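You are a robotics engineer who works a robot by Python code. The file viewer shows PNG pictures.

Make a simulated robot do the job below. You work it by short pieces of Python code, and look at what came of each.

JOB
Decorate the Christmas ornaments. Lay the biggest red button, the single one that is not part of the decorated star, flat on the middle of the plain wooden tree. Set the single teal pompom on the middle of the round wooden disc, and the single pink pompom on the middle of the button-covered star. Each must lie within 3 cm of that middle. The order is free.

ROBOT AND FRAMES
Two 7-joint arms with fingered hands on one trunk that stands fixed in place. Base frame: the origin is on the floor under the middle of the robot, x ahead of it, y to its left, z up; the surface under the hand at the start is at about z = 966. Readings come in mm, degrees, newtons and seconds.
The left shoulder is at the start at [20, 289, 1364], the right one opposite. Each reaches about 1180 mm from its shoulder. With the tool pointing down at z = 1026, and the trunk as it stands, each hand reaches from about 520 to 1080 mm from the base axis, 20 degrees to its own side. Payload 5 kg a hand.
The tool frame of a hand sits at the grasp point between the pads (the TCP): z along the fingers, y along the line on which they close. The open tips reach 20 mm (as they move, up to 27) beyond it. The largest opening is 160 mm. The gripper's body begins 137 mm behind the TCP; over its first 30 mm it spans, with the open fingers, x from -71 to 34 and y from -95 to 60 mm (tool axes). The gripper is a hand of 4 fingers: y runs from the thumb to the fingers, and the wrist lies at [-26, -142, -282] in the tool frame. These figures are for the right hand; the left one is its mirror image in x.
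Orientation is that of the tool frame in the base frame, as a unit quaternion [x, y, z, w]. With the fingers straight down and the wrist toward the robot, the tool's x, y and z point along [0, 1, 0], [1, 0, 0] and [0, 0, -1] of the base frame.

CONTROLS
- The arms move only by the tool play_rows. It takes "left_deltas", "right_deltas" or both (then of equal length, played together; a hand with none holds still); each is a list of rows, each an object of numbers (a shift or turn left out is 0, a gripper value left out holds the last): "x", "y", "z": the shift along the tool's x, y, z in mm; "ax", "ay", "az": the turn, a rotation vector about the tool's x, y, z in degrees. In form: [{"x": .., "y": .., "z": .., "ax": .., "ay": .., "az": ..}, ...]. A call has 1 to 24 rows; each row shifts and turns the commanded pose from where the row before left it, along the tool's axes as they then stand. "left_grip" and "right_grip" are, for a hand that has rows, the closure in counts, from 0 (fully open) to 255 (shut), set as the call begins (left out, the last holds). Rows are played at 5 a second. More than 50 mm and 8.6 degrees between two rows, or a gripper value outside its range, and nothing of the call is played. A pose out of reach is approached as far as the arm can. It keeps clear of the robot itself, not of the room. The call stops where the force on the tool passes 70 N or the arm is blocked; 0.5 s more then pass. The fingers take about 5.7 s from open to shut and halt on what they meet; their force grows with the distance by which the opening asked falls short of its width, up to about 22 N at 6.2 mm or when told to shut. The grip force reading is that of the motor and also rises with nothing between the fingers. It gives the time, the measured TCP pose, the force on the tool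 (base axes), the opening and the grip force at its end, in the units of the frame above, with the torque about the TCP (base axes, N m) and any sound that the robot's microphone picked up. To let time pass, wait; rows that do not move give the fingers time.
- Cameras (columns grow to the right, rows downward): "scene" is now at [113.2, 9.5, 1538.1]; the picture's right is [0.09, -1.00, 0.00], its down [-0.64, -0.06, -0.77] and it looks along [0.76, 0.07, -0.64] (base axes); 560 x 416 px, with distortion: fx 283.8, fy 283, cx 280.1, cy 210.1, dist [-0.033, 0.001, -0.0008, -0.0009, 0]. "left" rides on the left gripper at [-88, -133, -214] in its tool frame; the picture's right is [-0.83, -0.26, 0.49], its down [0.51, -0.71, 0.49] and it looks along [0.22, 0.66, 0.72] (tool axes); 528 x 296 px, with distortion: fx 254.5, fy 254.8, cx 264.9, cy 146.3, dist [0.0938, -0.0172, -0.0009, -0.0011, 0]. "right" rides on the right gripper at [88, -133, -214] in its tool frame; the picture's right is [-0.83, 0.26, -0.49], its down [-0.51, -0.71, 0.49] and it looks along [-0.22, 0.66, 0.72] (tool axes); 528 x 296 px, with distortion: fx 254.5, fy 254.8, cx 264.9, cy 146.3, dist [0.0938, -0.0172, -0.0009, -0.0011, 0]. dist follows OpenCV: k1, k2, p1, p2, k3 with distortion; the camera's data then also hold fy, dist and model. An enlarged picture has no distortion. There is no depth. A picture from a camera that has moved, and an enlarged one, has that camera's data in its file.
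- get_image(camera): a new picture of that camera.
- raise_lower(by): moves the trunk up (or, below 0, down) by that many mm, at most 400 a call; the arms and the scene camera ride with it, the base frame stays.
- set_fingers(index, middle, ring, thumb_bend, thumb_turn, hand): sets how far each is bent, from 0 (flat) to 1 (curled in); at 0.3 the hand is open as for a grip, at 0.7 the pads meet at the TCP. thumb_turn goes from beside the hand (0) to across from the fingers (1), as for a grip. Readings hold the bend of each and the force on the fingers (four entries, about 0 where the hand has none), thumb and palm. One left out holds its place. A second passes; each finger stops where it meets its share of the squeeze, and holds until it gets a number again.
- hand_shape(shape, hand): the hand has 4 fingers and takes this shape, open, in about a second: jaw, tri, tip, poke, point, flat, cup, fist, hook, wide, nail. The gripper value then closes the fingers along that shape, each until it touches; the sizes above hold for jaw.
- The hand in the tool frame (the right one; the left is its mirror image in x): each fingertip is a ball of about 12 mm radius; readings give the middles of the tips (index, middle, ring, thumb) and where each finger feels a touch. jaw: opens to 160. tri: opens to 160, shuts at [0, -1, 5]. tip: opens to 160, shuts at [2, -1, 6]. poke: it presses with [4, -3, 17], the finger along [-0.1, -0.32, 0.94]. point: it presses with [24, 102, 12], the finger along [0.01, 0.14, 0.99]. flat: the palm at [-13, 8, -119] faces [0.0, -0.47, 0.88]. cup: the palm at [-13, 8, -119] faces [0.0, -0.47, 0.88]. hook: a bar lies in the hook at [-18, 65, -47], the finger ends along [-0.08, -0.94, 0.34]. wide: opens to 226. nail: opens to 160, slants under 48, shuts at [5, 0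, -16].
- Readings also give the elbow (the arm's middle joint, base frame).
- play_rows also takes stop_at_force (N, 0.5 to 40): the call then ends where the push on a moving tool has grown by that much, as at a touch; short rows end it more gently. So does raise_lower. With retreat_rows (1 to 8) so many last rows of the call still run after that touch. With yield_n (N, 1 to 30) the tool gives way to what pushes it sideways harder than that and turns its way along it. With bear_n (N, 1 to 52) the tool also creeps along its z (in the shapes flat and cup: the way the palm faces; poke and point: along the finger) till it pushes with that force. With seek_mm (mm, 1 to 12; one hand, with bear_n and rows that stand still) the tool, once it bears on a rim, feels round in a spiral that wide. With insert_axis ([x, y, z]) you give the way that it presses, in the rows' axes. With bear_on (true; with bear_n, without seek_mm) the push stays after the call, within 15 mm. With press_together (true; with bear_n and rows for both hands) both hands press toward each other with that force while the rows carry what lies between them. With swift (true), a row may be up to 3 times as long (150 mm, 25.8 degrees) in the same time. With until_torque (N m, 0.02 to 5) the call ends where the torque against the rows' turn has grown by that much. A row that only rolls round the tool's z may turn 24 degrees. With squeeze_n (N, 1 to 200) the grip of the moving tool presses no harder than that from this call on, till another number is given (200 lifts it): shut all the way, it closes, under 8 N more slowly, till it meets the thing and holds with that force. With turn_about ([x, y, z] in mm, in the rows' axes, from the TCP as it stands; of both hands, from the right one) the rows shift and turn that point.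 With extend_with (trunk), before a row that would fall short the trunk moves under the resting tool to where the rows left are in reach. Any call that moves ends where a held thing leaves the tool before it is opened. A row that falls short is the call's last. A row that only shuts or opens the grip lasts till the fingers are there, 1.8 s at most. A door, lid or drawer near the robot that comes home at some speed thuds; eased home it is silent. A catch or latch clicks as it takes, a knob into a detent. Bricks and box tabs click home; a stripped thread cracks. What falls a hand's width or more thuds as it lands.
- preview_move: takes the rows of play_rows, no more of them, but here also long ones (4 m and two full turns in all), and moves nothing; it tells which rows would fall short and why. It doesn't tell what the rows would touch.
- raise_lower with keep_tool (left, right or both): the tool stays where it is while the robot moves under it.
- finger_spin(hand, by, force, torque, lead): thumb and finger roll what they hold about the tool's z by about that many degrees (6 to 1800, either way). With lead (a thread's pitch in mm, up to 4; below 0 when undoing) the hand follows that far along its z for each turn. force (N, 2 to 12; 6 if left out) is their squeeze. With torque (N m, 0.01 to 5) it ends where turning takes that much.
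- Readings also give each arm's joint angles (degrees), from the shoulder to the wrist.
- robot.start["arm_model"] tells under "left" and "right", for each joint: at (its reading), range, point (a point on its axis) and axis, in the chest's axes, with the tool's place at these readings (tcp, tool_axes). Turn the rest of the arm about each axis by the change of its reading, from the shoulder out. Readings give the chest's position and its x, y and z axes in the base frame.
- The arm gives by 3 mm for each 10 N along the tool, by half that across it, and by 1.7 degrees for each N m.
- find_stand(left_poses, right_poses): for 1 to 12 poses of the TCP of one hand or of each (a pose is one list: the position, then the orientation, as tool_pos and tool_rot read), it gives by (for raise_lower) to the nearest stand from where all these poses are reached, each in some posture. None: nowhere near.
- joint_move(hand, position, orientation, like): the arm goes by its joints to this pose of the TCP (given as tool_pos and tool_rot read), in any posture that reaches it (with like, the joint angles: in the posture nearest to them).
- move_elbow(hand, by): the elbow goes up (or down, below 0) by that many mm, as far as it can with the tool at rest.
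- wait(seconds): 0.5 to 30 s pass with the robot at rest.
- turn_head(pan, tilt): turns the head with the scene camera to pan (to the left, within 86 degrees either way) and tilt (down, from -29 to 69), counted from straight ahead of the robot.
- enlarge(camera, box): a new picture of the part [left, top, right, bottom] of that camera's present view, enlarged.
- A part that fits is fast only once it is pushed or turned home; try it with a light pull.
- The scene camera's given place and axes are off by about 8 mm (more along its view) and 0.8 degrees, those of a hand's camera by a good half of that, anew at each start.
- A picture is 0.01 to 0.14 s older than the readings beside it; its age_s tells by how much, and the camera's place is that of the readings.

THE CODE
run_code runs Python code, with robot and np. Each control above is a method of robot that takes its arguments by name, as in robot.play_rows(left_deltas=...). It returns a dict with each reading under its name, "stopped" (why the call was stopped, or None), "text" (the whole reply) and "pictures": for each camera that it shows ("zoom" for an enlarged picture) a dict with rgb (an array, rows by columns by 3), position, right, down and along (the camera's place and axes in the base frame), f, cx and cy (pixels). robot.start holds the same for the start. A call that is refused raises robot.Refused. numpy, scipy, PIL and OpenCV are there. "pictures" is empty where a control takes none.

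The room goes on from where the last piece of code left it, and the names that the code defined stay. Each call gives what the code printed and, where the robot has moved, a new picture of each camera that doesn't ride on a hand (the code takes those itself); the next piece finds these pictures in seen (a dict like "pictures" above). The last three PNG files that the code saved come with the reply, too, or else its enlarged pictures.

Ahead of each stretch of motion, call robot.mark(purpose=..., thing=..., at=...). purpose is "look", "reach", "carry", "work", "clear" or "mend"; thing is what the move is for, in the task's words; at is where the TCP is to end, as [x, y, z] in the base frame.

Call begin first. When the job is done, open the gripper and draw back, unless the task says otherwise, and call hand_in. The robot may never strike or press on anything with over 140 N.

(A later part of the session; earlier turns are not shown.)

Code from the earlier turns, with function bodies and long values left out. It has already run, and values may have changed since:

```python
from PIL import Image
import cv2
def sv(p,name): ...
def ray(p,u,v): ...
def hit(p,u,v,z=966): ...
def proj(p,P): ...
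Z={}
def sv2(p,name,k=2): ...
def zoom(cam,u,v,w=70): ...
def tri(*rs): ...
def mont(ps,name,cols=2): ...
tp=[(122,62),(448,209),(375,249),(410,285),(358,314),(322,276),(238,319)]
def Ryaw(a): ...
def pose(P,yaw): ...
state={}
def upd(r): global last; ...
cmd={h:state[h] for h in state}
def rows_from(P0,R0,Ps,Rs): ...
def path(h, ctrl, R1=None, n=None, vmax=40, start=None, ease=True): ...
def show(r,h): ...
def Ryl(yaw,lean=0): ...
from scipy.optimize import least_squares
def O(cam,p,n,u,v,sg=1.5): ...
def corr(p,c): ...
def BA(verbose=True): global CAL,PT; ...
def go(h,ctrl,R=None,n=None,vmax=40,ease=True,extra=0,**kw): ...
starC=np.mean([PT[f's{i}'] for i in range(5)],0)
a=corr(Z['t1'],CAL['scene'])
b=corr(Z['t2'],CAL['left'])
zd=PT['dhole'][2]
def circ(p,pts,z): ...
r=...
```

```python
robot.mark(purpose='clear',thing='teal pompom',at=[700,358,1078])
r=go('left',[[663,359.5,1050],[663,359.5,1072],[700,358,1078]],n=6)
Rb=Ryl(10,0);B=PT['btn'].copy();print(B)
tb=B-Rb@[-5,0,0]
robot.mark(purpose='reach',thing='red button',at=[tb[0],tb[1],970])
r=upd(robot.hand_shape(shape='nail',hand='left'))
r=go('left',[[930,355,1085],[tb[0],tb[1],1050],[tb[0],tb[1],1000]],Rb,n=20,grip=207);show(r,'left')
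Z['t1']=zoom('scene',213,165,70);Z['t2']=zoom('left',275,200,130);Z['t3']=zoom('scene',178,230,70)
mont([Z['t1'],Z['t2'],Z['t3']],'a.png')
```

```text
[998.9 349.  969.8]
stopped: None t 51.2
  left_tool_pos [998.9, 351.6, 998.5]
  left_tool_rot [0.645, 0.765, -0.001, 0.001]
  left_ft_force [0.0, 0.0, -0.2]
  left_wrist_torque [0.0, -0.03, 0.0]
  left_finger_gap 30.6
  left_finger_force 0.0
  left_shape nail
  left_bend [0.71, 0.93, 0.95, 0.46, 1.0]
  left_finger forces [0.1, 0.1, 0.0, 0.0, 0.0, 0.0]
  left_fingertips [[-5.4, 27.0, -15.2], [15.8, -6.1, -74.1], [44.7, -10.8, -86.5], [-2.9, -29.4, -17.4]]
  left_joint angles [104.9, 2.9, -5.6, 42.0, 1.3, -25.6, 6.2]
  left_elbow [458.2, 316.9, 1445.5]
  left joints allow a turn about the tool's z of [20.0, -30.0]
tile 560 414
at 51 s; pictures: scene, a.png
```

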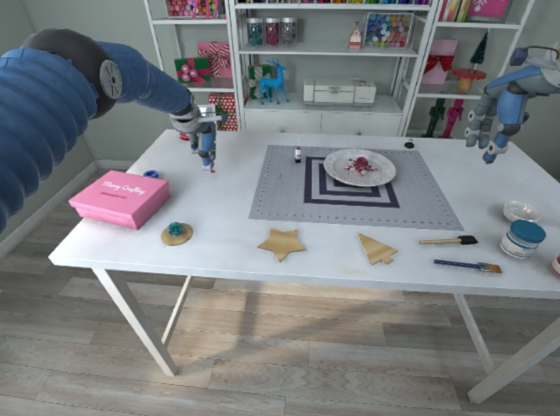

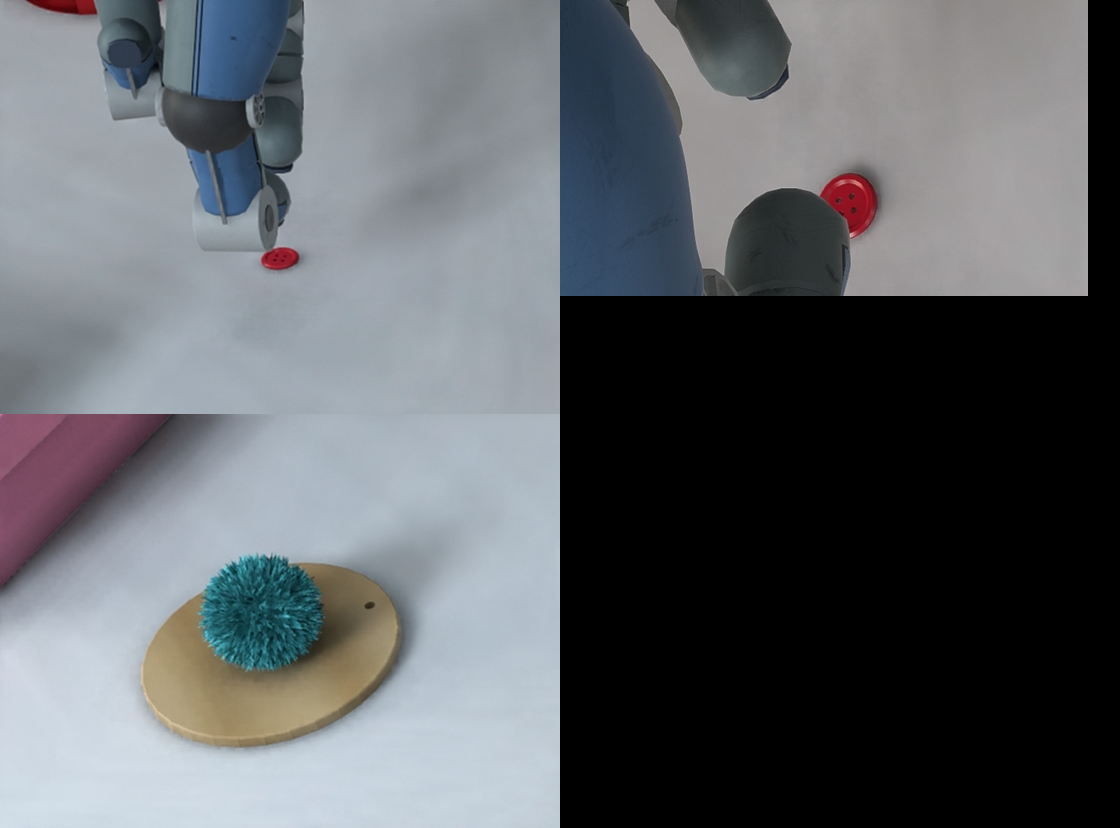

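```python
P,R=state['left'];tips=np.array(r['left_fingertips'])
a=corr(Z['t1'],CAL['scene']);b=corr(Z['t2'],CAL['left'])
im=cv2.resize(Z['t2']['rgb'],None,fx=2,fy=2,interpolation=cv2.INTER_CUBIC)
for t in tips[[0,3]]:
    X=P+R@t;u=proj(b,X);rad=12*b['f']/((X-b['position'])@b['along']);print(u,rad,proj(a,X))
    cv2.circle(im,tuple((u*2).astype(int).tolist()),int(rad*2),(0,255,0),1)
u=proj(b,PT['btn']);print(u,proj(a,PT['btn']));cv2.circle(im,tuple((u*2).astype(int).tolist()),3,(0,255,0),1)
Image.fromarray(im).save('a.png')
for z in(966,969,972):print(hit(b,287,205,z),hit(a,280,258,z))
print(tri(ray(b,287,205),ray(a,280,258)))
print('mid',P+R@(tips[0]+tips[3])/2)
print(circ(b,[(288,173),(308,182),(317,205),(308,229),(291,237),(268,183)],969))
Z['t4']=zoom('scene',212,165,40);sv2(Z['t4'],'b.png')
print('teal',hit(corr(Z['t3'],CAL['scene']),262,612-414,995))
```

```text
[184.9  49.8] 47.27762394406482 [277.2 146.8]
[230.4 254.4] 55.275027338905424 [258.1 205.1]
[285.2 202.4] [280.5 257.9]
[999.8 350.2 966. ] [1004.6  351.4  966. ]
[998.4 348.9 969. ] [1000.   349.7  969. ]
[997.  347.6 972. ] [995.4 347.9 972. ]
(array([997.8, 348.6, 970.4]), [0.2, 0.2])
mid [ 998.4  347.4 1014.8]
(array([998.2, 349.2,   9. ]), np.float64(0.4438316566694578))
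teal [659.4 358.  995. ]
at 51 s; pictures: a.png, b.png
```

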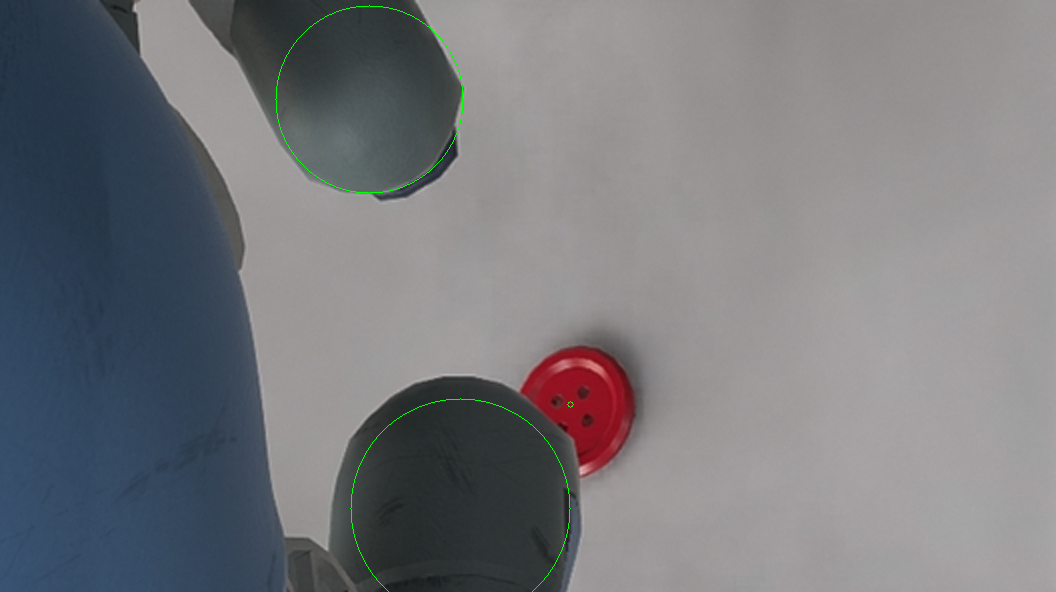

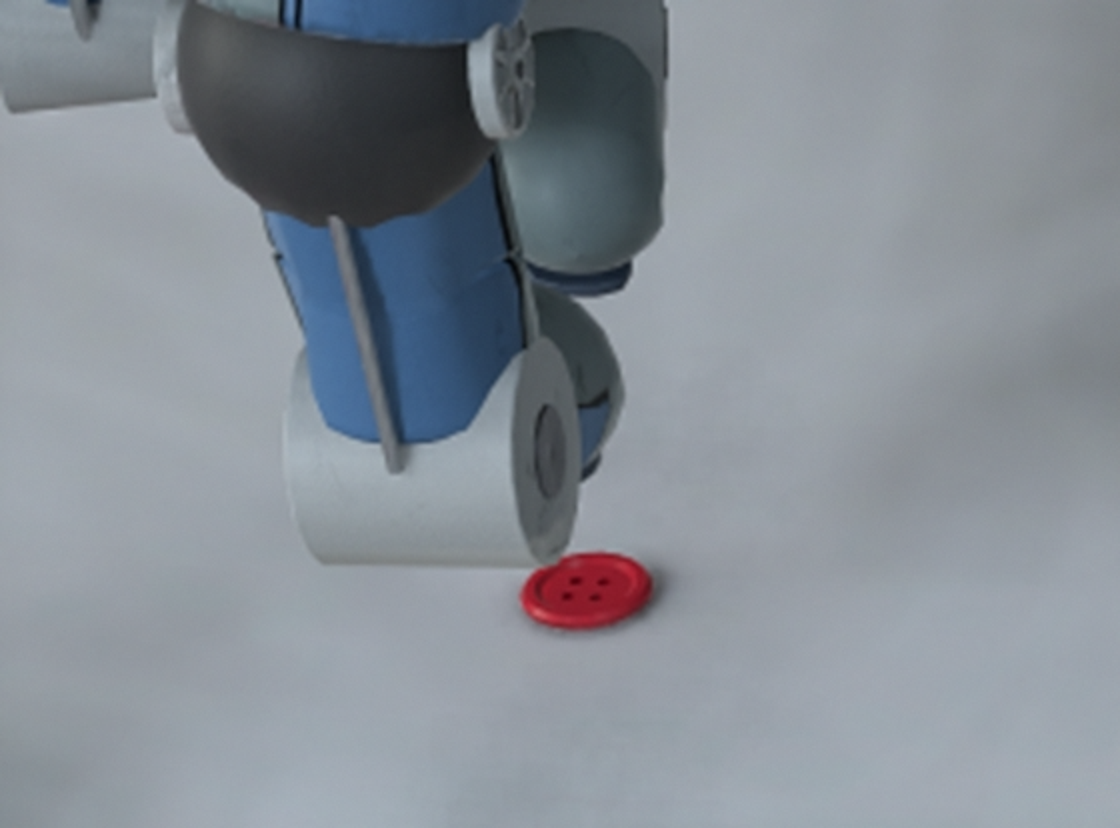

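```python
c=cmd['left'][0]+[0.2,1.5,0]
robot.mark(purpose='reach',thing='red button',at=[999,353,966])
r=go('left',[[c[0],c[1],985],[c[0],c[1],971.5]],n=4);print(r['stopped'],r['left_tool_pos'],r['left_ft_force'],r['left_finger forces'])
r=upd(robot.play_rows(left_deltas=[{'x':0}]*7,bear_n=3));show(r,'left')
P,R=state['left'];tips=np.array(r['left_fingertips']);print('mid',P+R@(tips[0]+tips[3])/2)
Z['t1']=zoom('scene',213,170,50);Z['t2']=zoom('left',262,195,130)
mont([Z['t1'],Z['t2']],'a.png')
```

```text
None [997.8, 354.3, 972.0] [-0.5, -1.0, 0.5] [0.0, 0.0, 0.0, 0.1, 0.0, 0.0]
stopped: None t 55.0
  left_tool_pos [999.3, 353.6, 964.1]
  left_tool_rot [0.645, 0.765, -0.001, 0.001]
  left_ft_force [0.2, -1.1, 1.9]
  left_mean force [-0.02, 0.34, 0.03]
  left_wrist_torque [0.01, -0.04, 0.0]
  left_finger_gap 30.5
  left_finger_force 0.1
  left_shape nail
  left_bend [0.71, 0.93, 0.95, 0.46, 1.0]
  left_finger forces [1.2, 0.0, 0.0, 0.0, 0.0, 0.1]
  left_fingertips [[-5.4, 27.0, -15.2], [15.8, -6.1, -74.1], [44.7, -10.8, -86.5], [-2.9, -29.4, -17.4]]
  left_touch [[-11.0, 21.0, -2.1], None, None, None]
  left_joint angles [101.6, 3.1, -5.4, 40.1, 1.4, -24.1, 6.2]
  left_elbow [465.8, 319.2, 1420.2]
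  left joints allow a turn about the tool's z of [20.0, -30.0]
mid [998.8 349.4 980.4]
tile 560 414
at 55 s; pictures: scene, a.png
```

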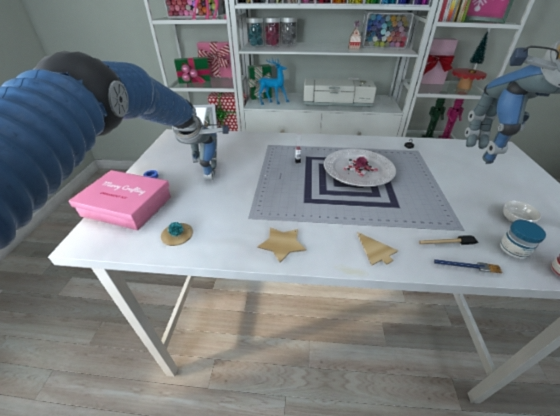

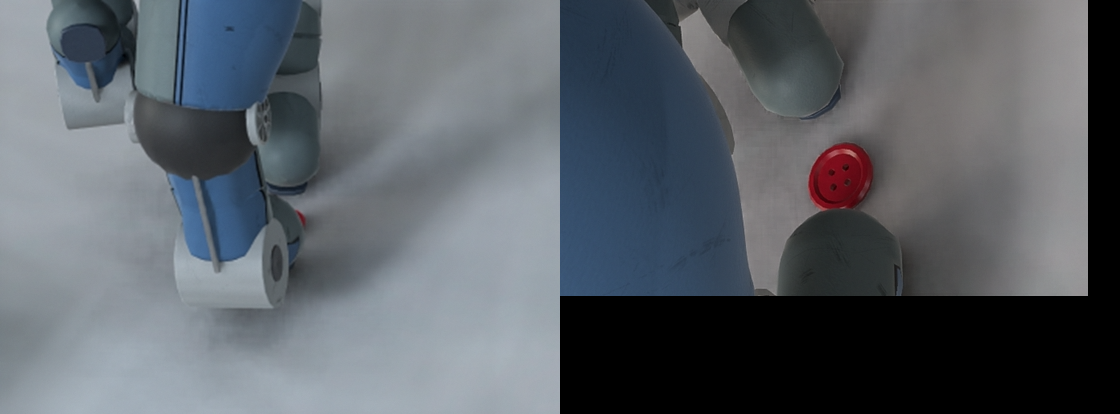

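```python
r=upd(robot.play_rows(left_deltas=[{'x':0}]*4,bear_n=3));print(r['left_tool_pos'],r['left_ft_force'],r['left_finger forces'],r.get('left_touch'))
r=upd(robot.play_rows(left_deltas=[{'x':0}]*6,bear_n=3,squeeze_n=5,left_grip=255));show(r,'left')
Z['t1']=zoom('scene',213,170,50);Z['t2']=zoom('left',262,195,130)
mont([Z['t1'],Z['t2']],'a.png')
```

```text
[999.1, 353.3, 964.1] [-0.6, 0.4, 2.4] [3.7, 0.1, 0.0, 0.1, 0.0, 0.0] [[-10.6, 21.6, -1.8], None, None, None]
stopped: None t 58.6
  left_tool_pos [998.9, 353.3, 964.6]
  left_tool_rot [0.644, 0.765, -0.002, 0.003]
  left_ft_force [1.0, 0.4, 2.7]
  left_mean force [0.18, -0.12, 3.22]
  left_wrist_torque [-0.04, -0.03, 0.05]
  left_finger_gap 5.9
  left_finger_force 5.1
  left_shape nail
  left_bend [0.74, 1.0, 1.0, 0.56, 1.0]
  left_finger forces [8.9, 0.2, 0.0, 0.2, 5.7, 0.1]
  left_fingertips [[-5.9, 14.6, -15.0], [14.8, -3.9, -89.4], [45.4, -8.5, -100.7], [-3.0, -20.5, -17.4]]
  left_touch [[-6.5, 6.9, -3.0], None, None, [-3.2, -10.7, -3.8]]
  left_joint angles [101.7, 3.1, -5.4, 40.2, 1.4, -24.0, 6.2]
  left_elbow [462.5, 314.6, 1423.8]
  left joints allow a turn about the tool's z of [20.0, -30.0]
tile 560 414
at 59 s; pictures: scene, a.png
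```

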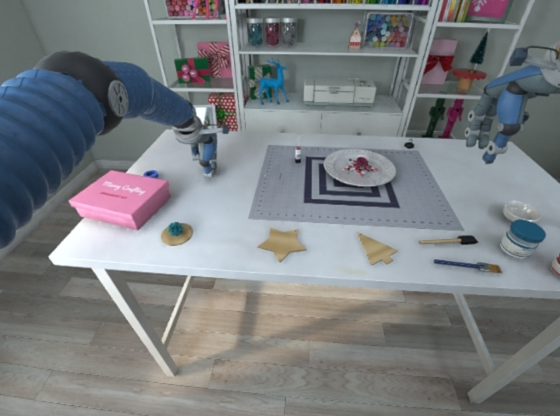

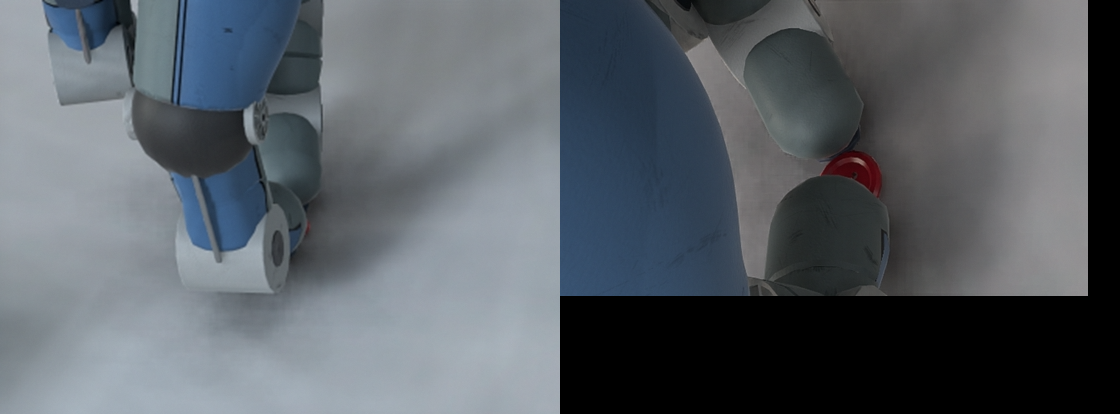

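```python
robot.mark(purpose='carry',thing='red button',at=[655,-193,972])
r=upd(robot.play_rows(left_deltas=[{'z':-8}]*4));show(r,'left')
Z['t1']=zoom('scene',213,165,50);Z['t2']=zoom('left',270,200,88)
mont([Z['t1'],Z['t2']],'a.png')
```

```text
stopped: None t 60.0
  left_tool_pos [999.6, 352.9, 995.5]
  left_tool_rot [0.644, 0.765, -0.001, 0.001]
  left_ft_force [1.0, 0.7, 0.4]
  left_wrist_torque [-0.01, -0.03, 0.01]
  left_finger_gap 5.4
  left_finger_force 2.6
  left_shape nail
  left_bend [0.74, 0.97, 0.99, 0.56, 1.0]
  left_finger forces [2.9, 0.0, 0.1, 0.0, 3.2, 0.0]
  left_fingertips [[-5.9, 15.0, -14.3], [15.1, -4.8, -83.5], [45.7, -8.3, -95.8], [-3.0, -20.5, -17.4]]
  left_touch [[-3.5, 7.3, -3.8], None, None, [-2.6, -10.1, -4.2]]
  left_joint angles [104.6, 3.0, -5.5, 41.9, 1.3, -25.4, 6.1]
  left_elbow [462.1, 315.6, 1444.7]
  left joints allow a turn about the tool's z of [20.0, -30.0]
tile 560 414
at 60 s; pictures: scene, a.png
```

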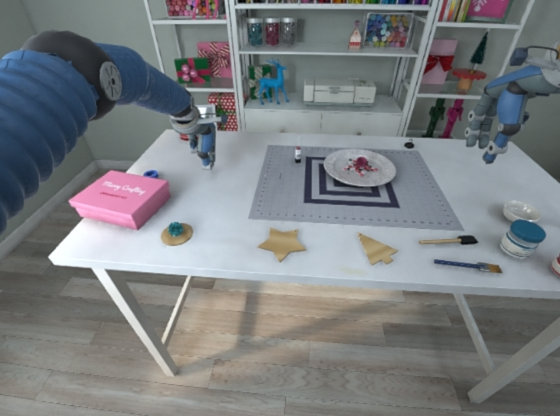

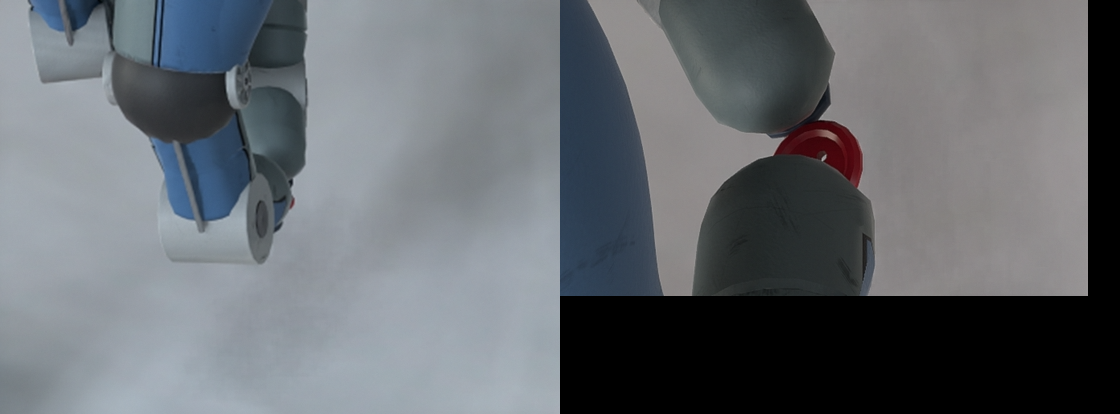

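```python
Z['tree2']=robot.enlarge(camera='scene',box=[342,225,412,275])['pictures']['zoom']
a=corr(Z['tree'],CAL['scene'])
T=np.array([hit(a,*q,972) for q in tp]);m=cv2.moments(T[:,:2].astype(np.float32))
cen=np.array([m['m10']/m['m00'],m['m01']/m['m00']]);mid=((T[0]+(T[3]+T[4])/2)/2)[:2];print(cen,mid,PT['thole'])
tc=(cen+mid)/2
Rt=Ryl(-35,0);tt=np.r_[tc,0]-Rt@[-3,-1.5,0];print(tt)
cmd['left']=state['left']
ctrl=[[985,335,1030],[tt[0]+15,tt[1]+25,1030],[tt[0],tt[1],995]]
t=robot.preview_move(left_deltas=path('left',ctrl,Rt,n=23,start=cmd['left'])+[{'z':28}])['text'];print(t)
if t.startswith('every'):
    robot.mark(purpose='carry',thing='red button',at=[tt[0],tt[1],971])
    r=go('left',ctrl,Rt,n=24);show(r,'left')
    Z['t1']=zoom('scene',377,245,80);Z['t2']=zoom('left',275,200,240)
    mont([Z['t1'],Z['t2']],'a.png')
```

```text
[ 648.7 -192.5] [ 659.1 -184.9] [ 699.5 -156.6  973.3]
[ 656.9 -187.1    0. ]
every row is in reach
left fingertips at the last pose, as now bent (base frame): [[666.0, -201.0, 979.0], [661.0, -172.0, 1049.0], [675.0, -145.0, 1061.0], [639.0, -178.0, 982.0]]
stopped: None t 67.2
  left_tool_pos [655.6, -188.8, 994.1]
  left_tool_rot [0.887, 0.462, 0.0, 0.002]
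  left_ft_force [0.8, 0.3, -0.2]
  left_wrist_torque [0.0, -0.01, 0.0]
  left_finger_gap 5.2
  left_finger_force 3.0
  left_shape nail
  left_bend [0.74, 0.97, 0.99, 0.55, 1.0]
  left_finger forces [3.2, 0.1, 0.1, 0.0, 3.3, 0.0]
  left_fingertips [[-6.2, 14.3, -14.0], [15.1, -4.8, -83.5], [45.7, -8.3, -95.8], [-3.0, -20.5, -17.4]]
  left_touch [[-3.3, 6.3, -2.9], None, None, [-3.3, -11.7, -2.7]]
  left_joint angles [128.7, -21.2, 28.7, 92.1, 63.6, 8.3, -70.6]
  left_elbow [360.4, 110.6, 1596.3]
  left joints allow a turn about the tool's z of [100.0, -90.0]
tile 560 414
at 67 s; pictures: scene, a.png
```

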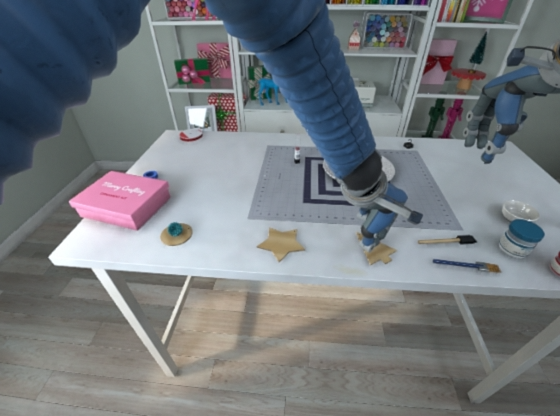

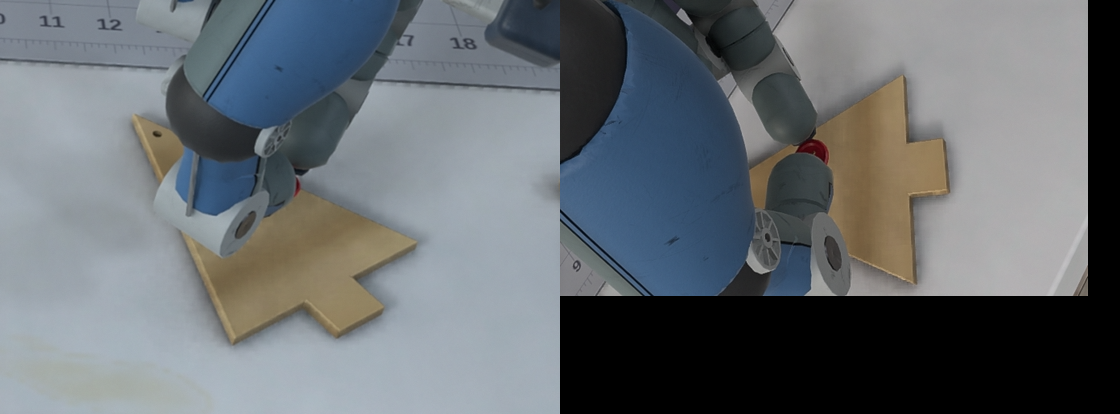

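```python
b=corr(Z['t2'],CAL['left']);a=corr(Z['t1'],CAL['scene'])
for q,w,i in(((903-560,76),(417,241),1),((944-560,139),(382,307),3),((948-560,192),(337,333),4),((915-560,283),(233,339),6)):
    print(hit(b,*q,972),T[i],tri(ray(b,*q),ray(a,*w)))
r=go('left',[[tt[0]+1,tt[1],980],[tt[0]+1,tt[1],970]],n=7,extra=1,stop_at_force=1.5);show(r,'left')
Z['t1']=zoom('scene',377,248,60);Z['t2']=zoom('left',275,200,130)
mont([Z['t1'],Z['t2']],'a.png')
```

```text
[ 647.2 -250.3  972. ] [ 648.5 -250.1  972. ] (array([ 644.8, -248.9,  976.2]), [0.4, 0.4])
[ 612.8 -231.3  972. ] [ 613.8 -230.2  972. ] (array([ 612.9, -230.4,  972.8]), [0.9, 0.9])
[ 599.7 -211.9  972. ] [ 600.1 -210.9  972. ] (array([ 600.4, -211.4,  971.3]), [0.6, 0.6])
[ 593.5 -174.   972. ] [ 594.9 -172.2  972. ] (array([ 595. , -173.1,  970.1]), [1.0, 1.0])
stopped: stopped in row 8 (left hand): the force on the tool changed by as much as was asked; the commanded pose now lies on the row's line, as far along as the tool got t 69.4
  left_tool_pos [660.1, -191.3, 970.1]
  left_tool_rot [0.887, 0.462, 0.0, 0.002]
  left_ft_force [0.5, -0.1, 0.1]
  left_wrist_torque [-0.01, 0.0, 0.01]
  left_finger_gap 5.2
  left_finger_force 2.9
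  left_shape nail
  left_bend [0.74, 0.97, 0.99, 0.55, 1.0]
  left_finger forces [3.3, 0.1, 0.0, 0.0, 3.2, 0.1]
  left_fingertips [[-6.2, 14.3, -14.0], [15.1, -4.8, -83.5], [45.7, -8.3, -95.8], [-3.0, -20.5, -17.4]]
  left_touch [[-3.7, 7.1, -3.3], None, None, [-2.9, -10.7, -3.2]]
  left_joint angles [122.9, -16.9, 33.0, 90.8, 65.5, 14.6, -78.9]
  left_elbow [387.2, 140.8, 1567.9]
  left joints allow a turn about the tool's z of [100.0, -90.0]
tile 560 414
at 69 s; pictures: scene, a.png
```

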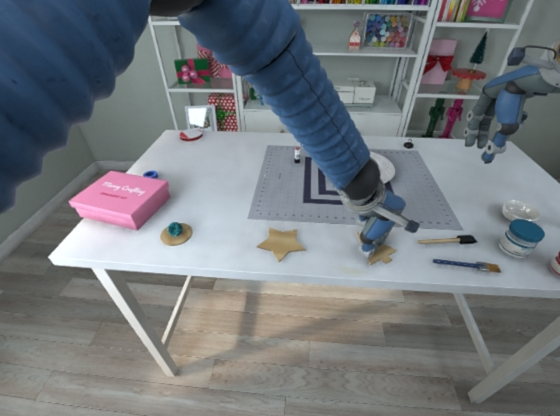

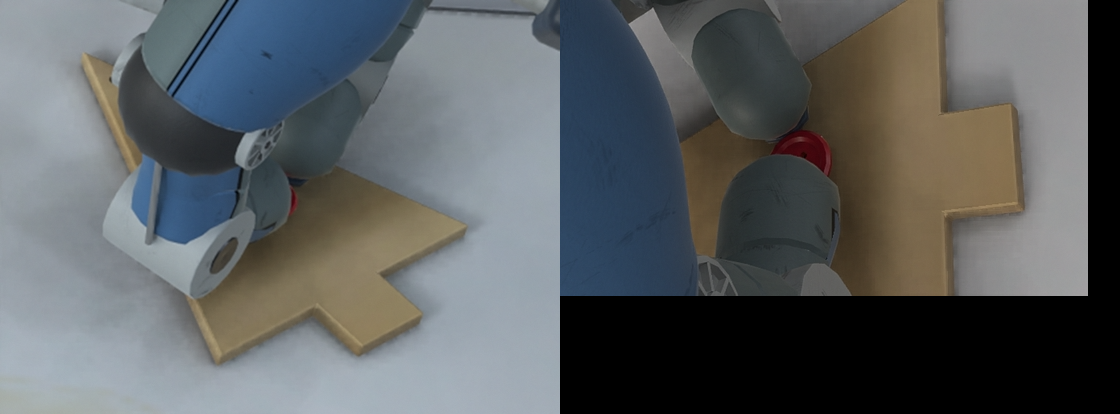

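```python
robot.mark(purpose='clear',thing='red button',at=[660,180,1190])
P=cmd['left'][0].copy()
r=go('left',[P+[0,0,1]],n=1,extra=1,grip=212);show(r,'left')
Z['t1']=zoom('scene',377,248,60);Z['t2']=zoom('left',275,200,130)
mont([Z['t1'],Z['t2']],'a.png')
```

```text
stopped: None t 71.5
  left_tool_pos [658.4, -188.4, 971.2]
  left_tool_rot [0.887, 0.462, 0.0, 0.002]
  left_ft_force [0.0, 0.1, -0.2]
  left_wrist_torque [-0.02, 0.01, -0.02]
  left_finger_gap 27.2
  left_finger_force 0.1
  left_shape nail
  left_bend [0.71, 0.93, 0.95, 0.48, 1.0]
  left_finger forces [0.0, 0.1, 0.1, 0.0, 0.0, 0.0]
  left_fingertips [[-5.4, 27.0, -13.6], [15.3, -5.4, -74.0], [45.0, -10.8, -87.2], [-2.9, -27.9, -18.7]]
  left_joint angles [122.6, -16.1, 33.6, 91.1, 65.1, 15.3, -79.4]
  left_elbow [391.0, 146.9, 1572.1]
  left joints allow a turn about the tool's z of [100.0, -90.0]
tile 560 414
at 71 s; pictures: scene, a.png
```

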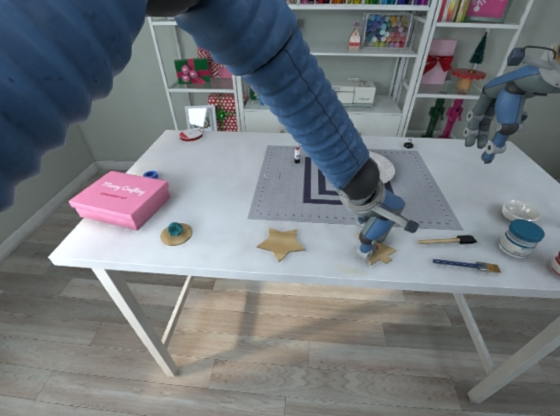

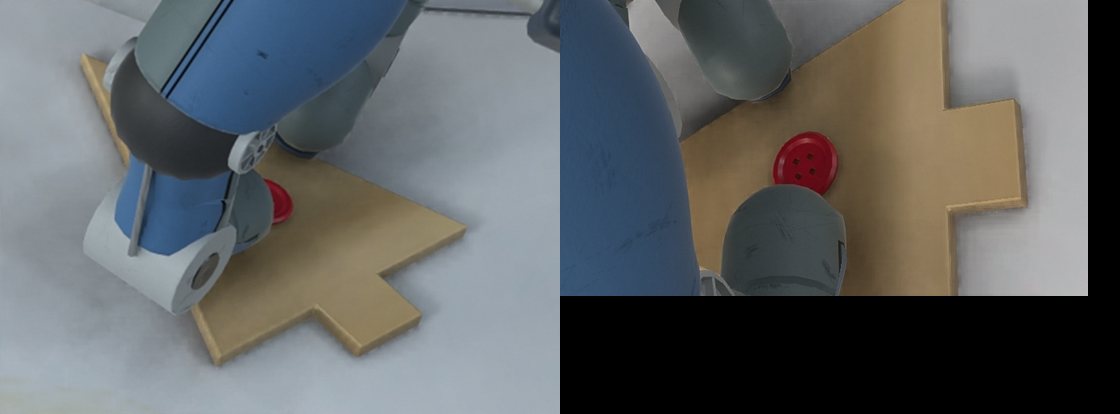

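```python
robot.mark(purpose='clear',thing='red button',at=[650,230,1200])
P=cmd['left'][0].copy()
r=go('left',[P+[0,0,45]],n=3)
ctrl=[[P[0],P[1]+10,1140],[650,50,1200],[650,230,1200]]
rl=path('left',ctrl,Ryl(0,0),n=19,start=cmd['left'])
r=upd(robot.play_rows(left_deltas=rl,right_deltas=[{'x':0}]*19,left_grip=0,right_grip=0));print(r['stopped'],r['left_tool_pos'],r['left_finger_gap'],r['right_finger_gap'])
Z['f1']=zoom('scene',377,250,70);Z['f2']=zoom('scene',178,230,70);Z['f3']=zoom('scene',360,165,80);Z['f4']=zoom('scene',290,200,200)
mont([Z[k] for k in('f1','f2','f3','f4')],'a.png')
```

```text
None [648.2, 232.7, 1200.8] 153.4 158.2
tile 560 414
at 80 s; pictures: scene, a.png
```

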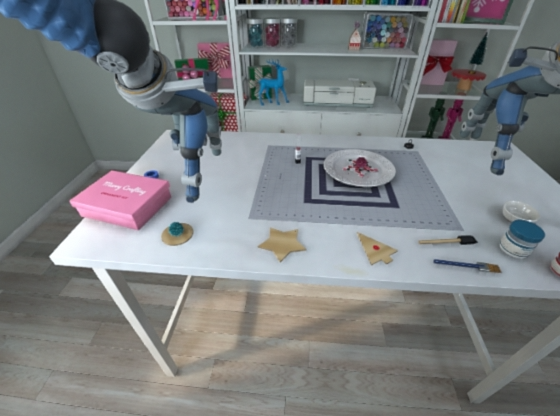

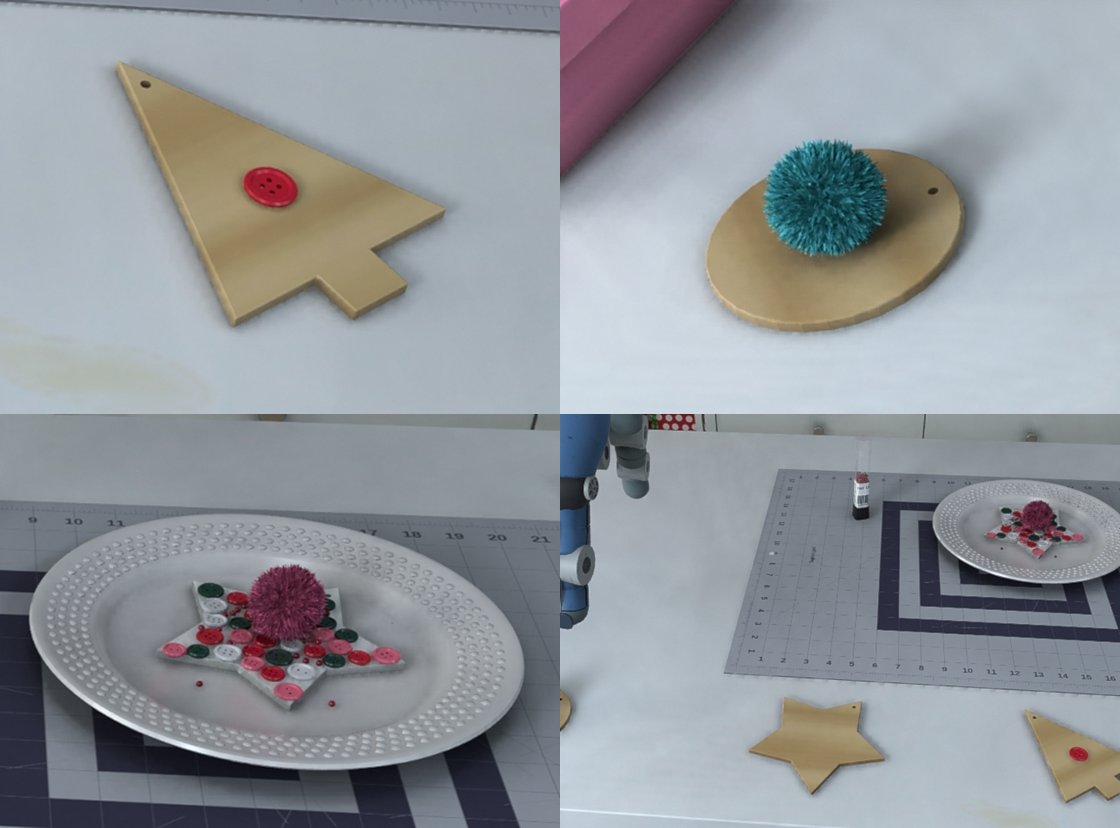

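```python
C=lambda k:corr(Z[k],CAL['scene'])
bt=hit(C('f1'),271,186,974.5)[:2];print('button',np.linalg.norm(bt-cen),np.linalg.norm(bt-mid))
print('teal',np.linalg.norm(hit(C('f2'),825-560,198,992)[:2]-hit(C('f2'),836-560,236,972)[:2]))
print('pink',np.linalg.norm(hit(C('f3'),287,602-414,1002)[:2]-starC[:2]))
```

```text
button 3.4337727020006477 10.510917175800884
teal 1.6120745930829692
pink 3.626087269605195
at 80 s; pictures: none, as the robot has not moved
```

Request:
hand_in()

```text
Handed in.
```

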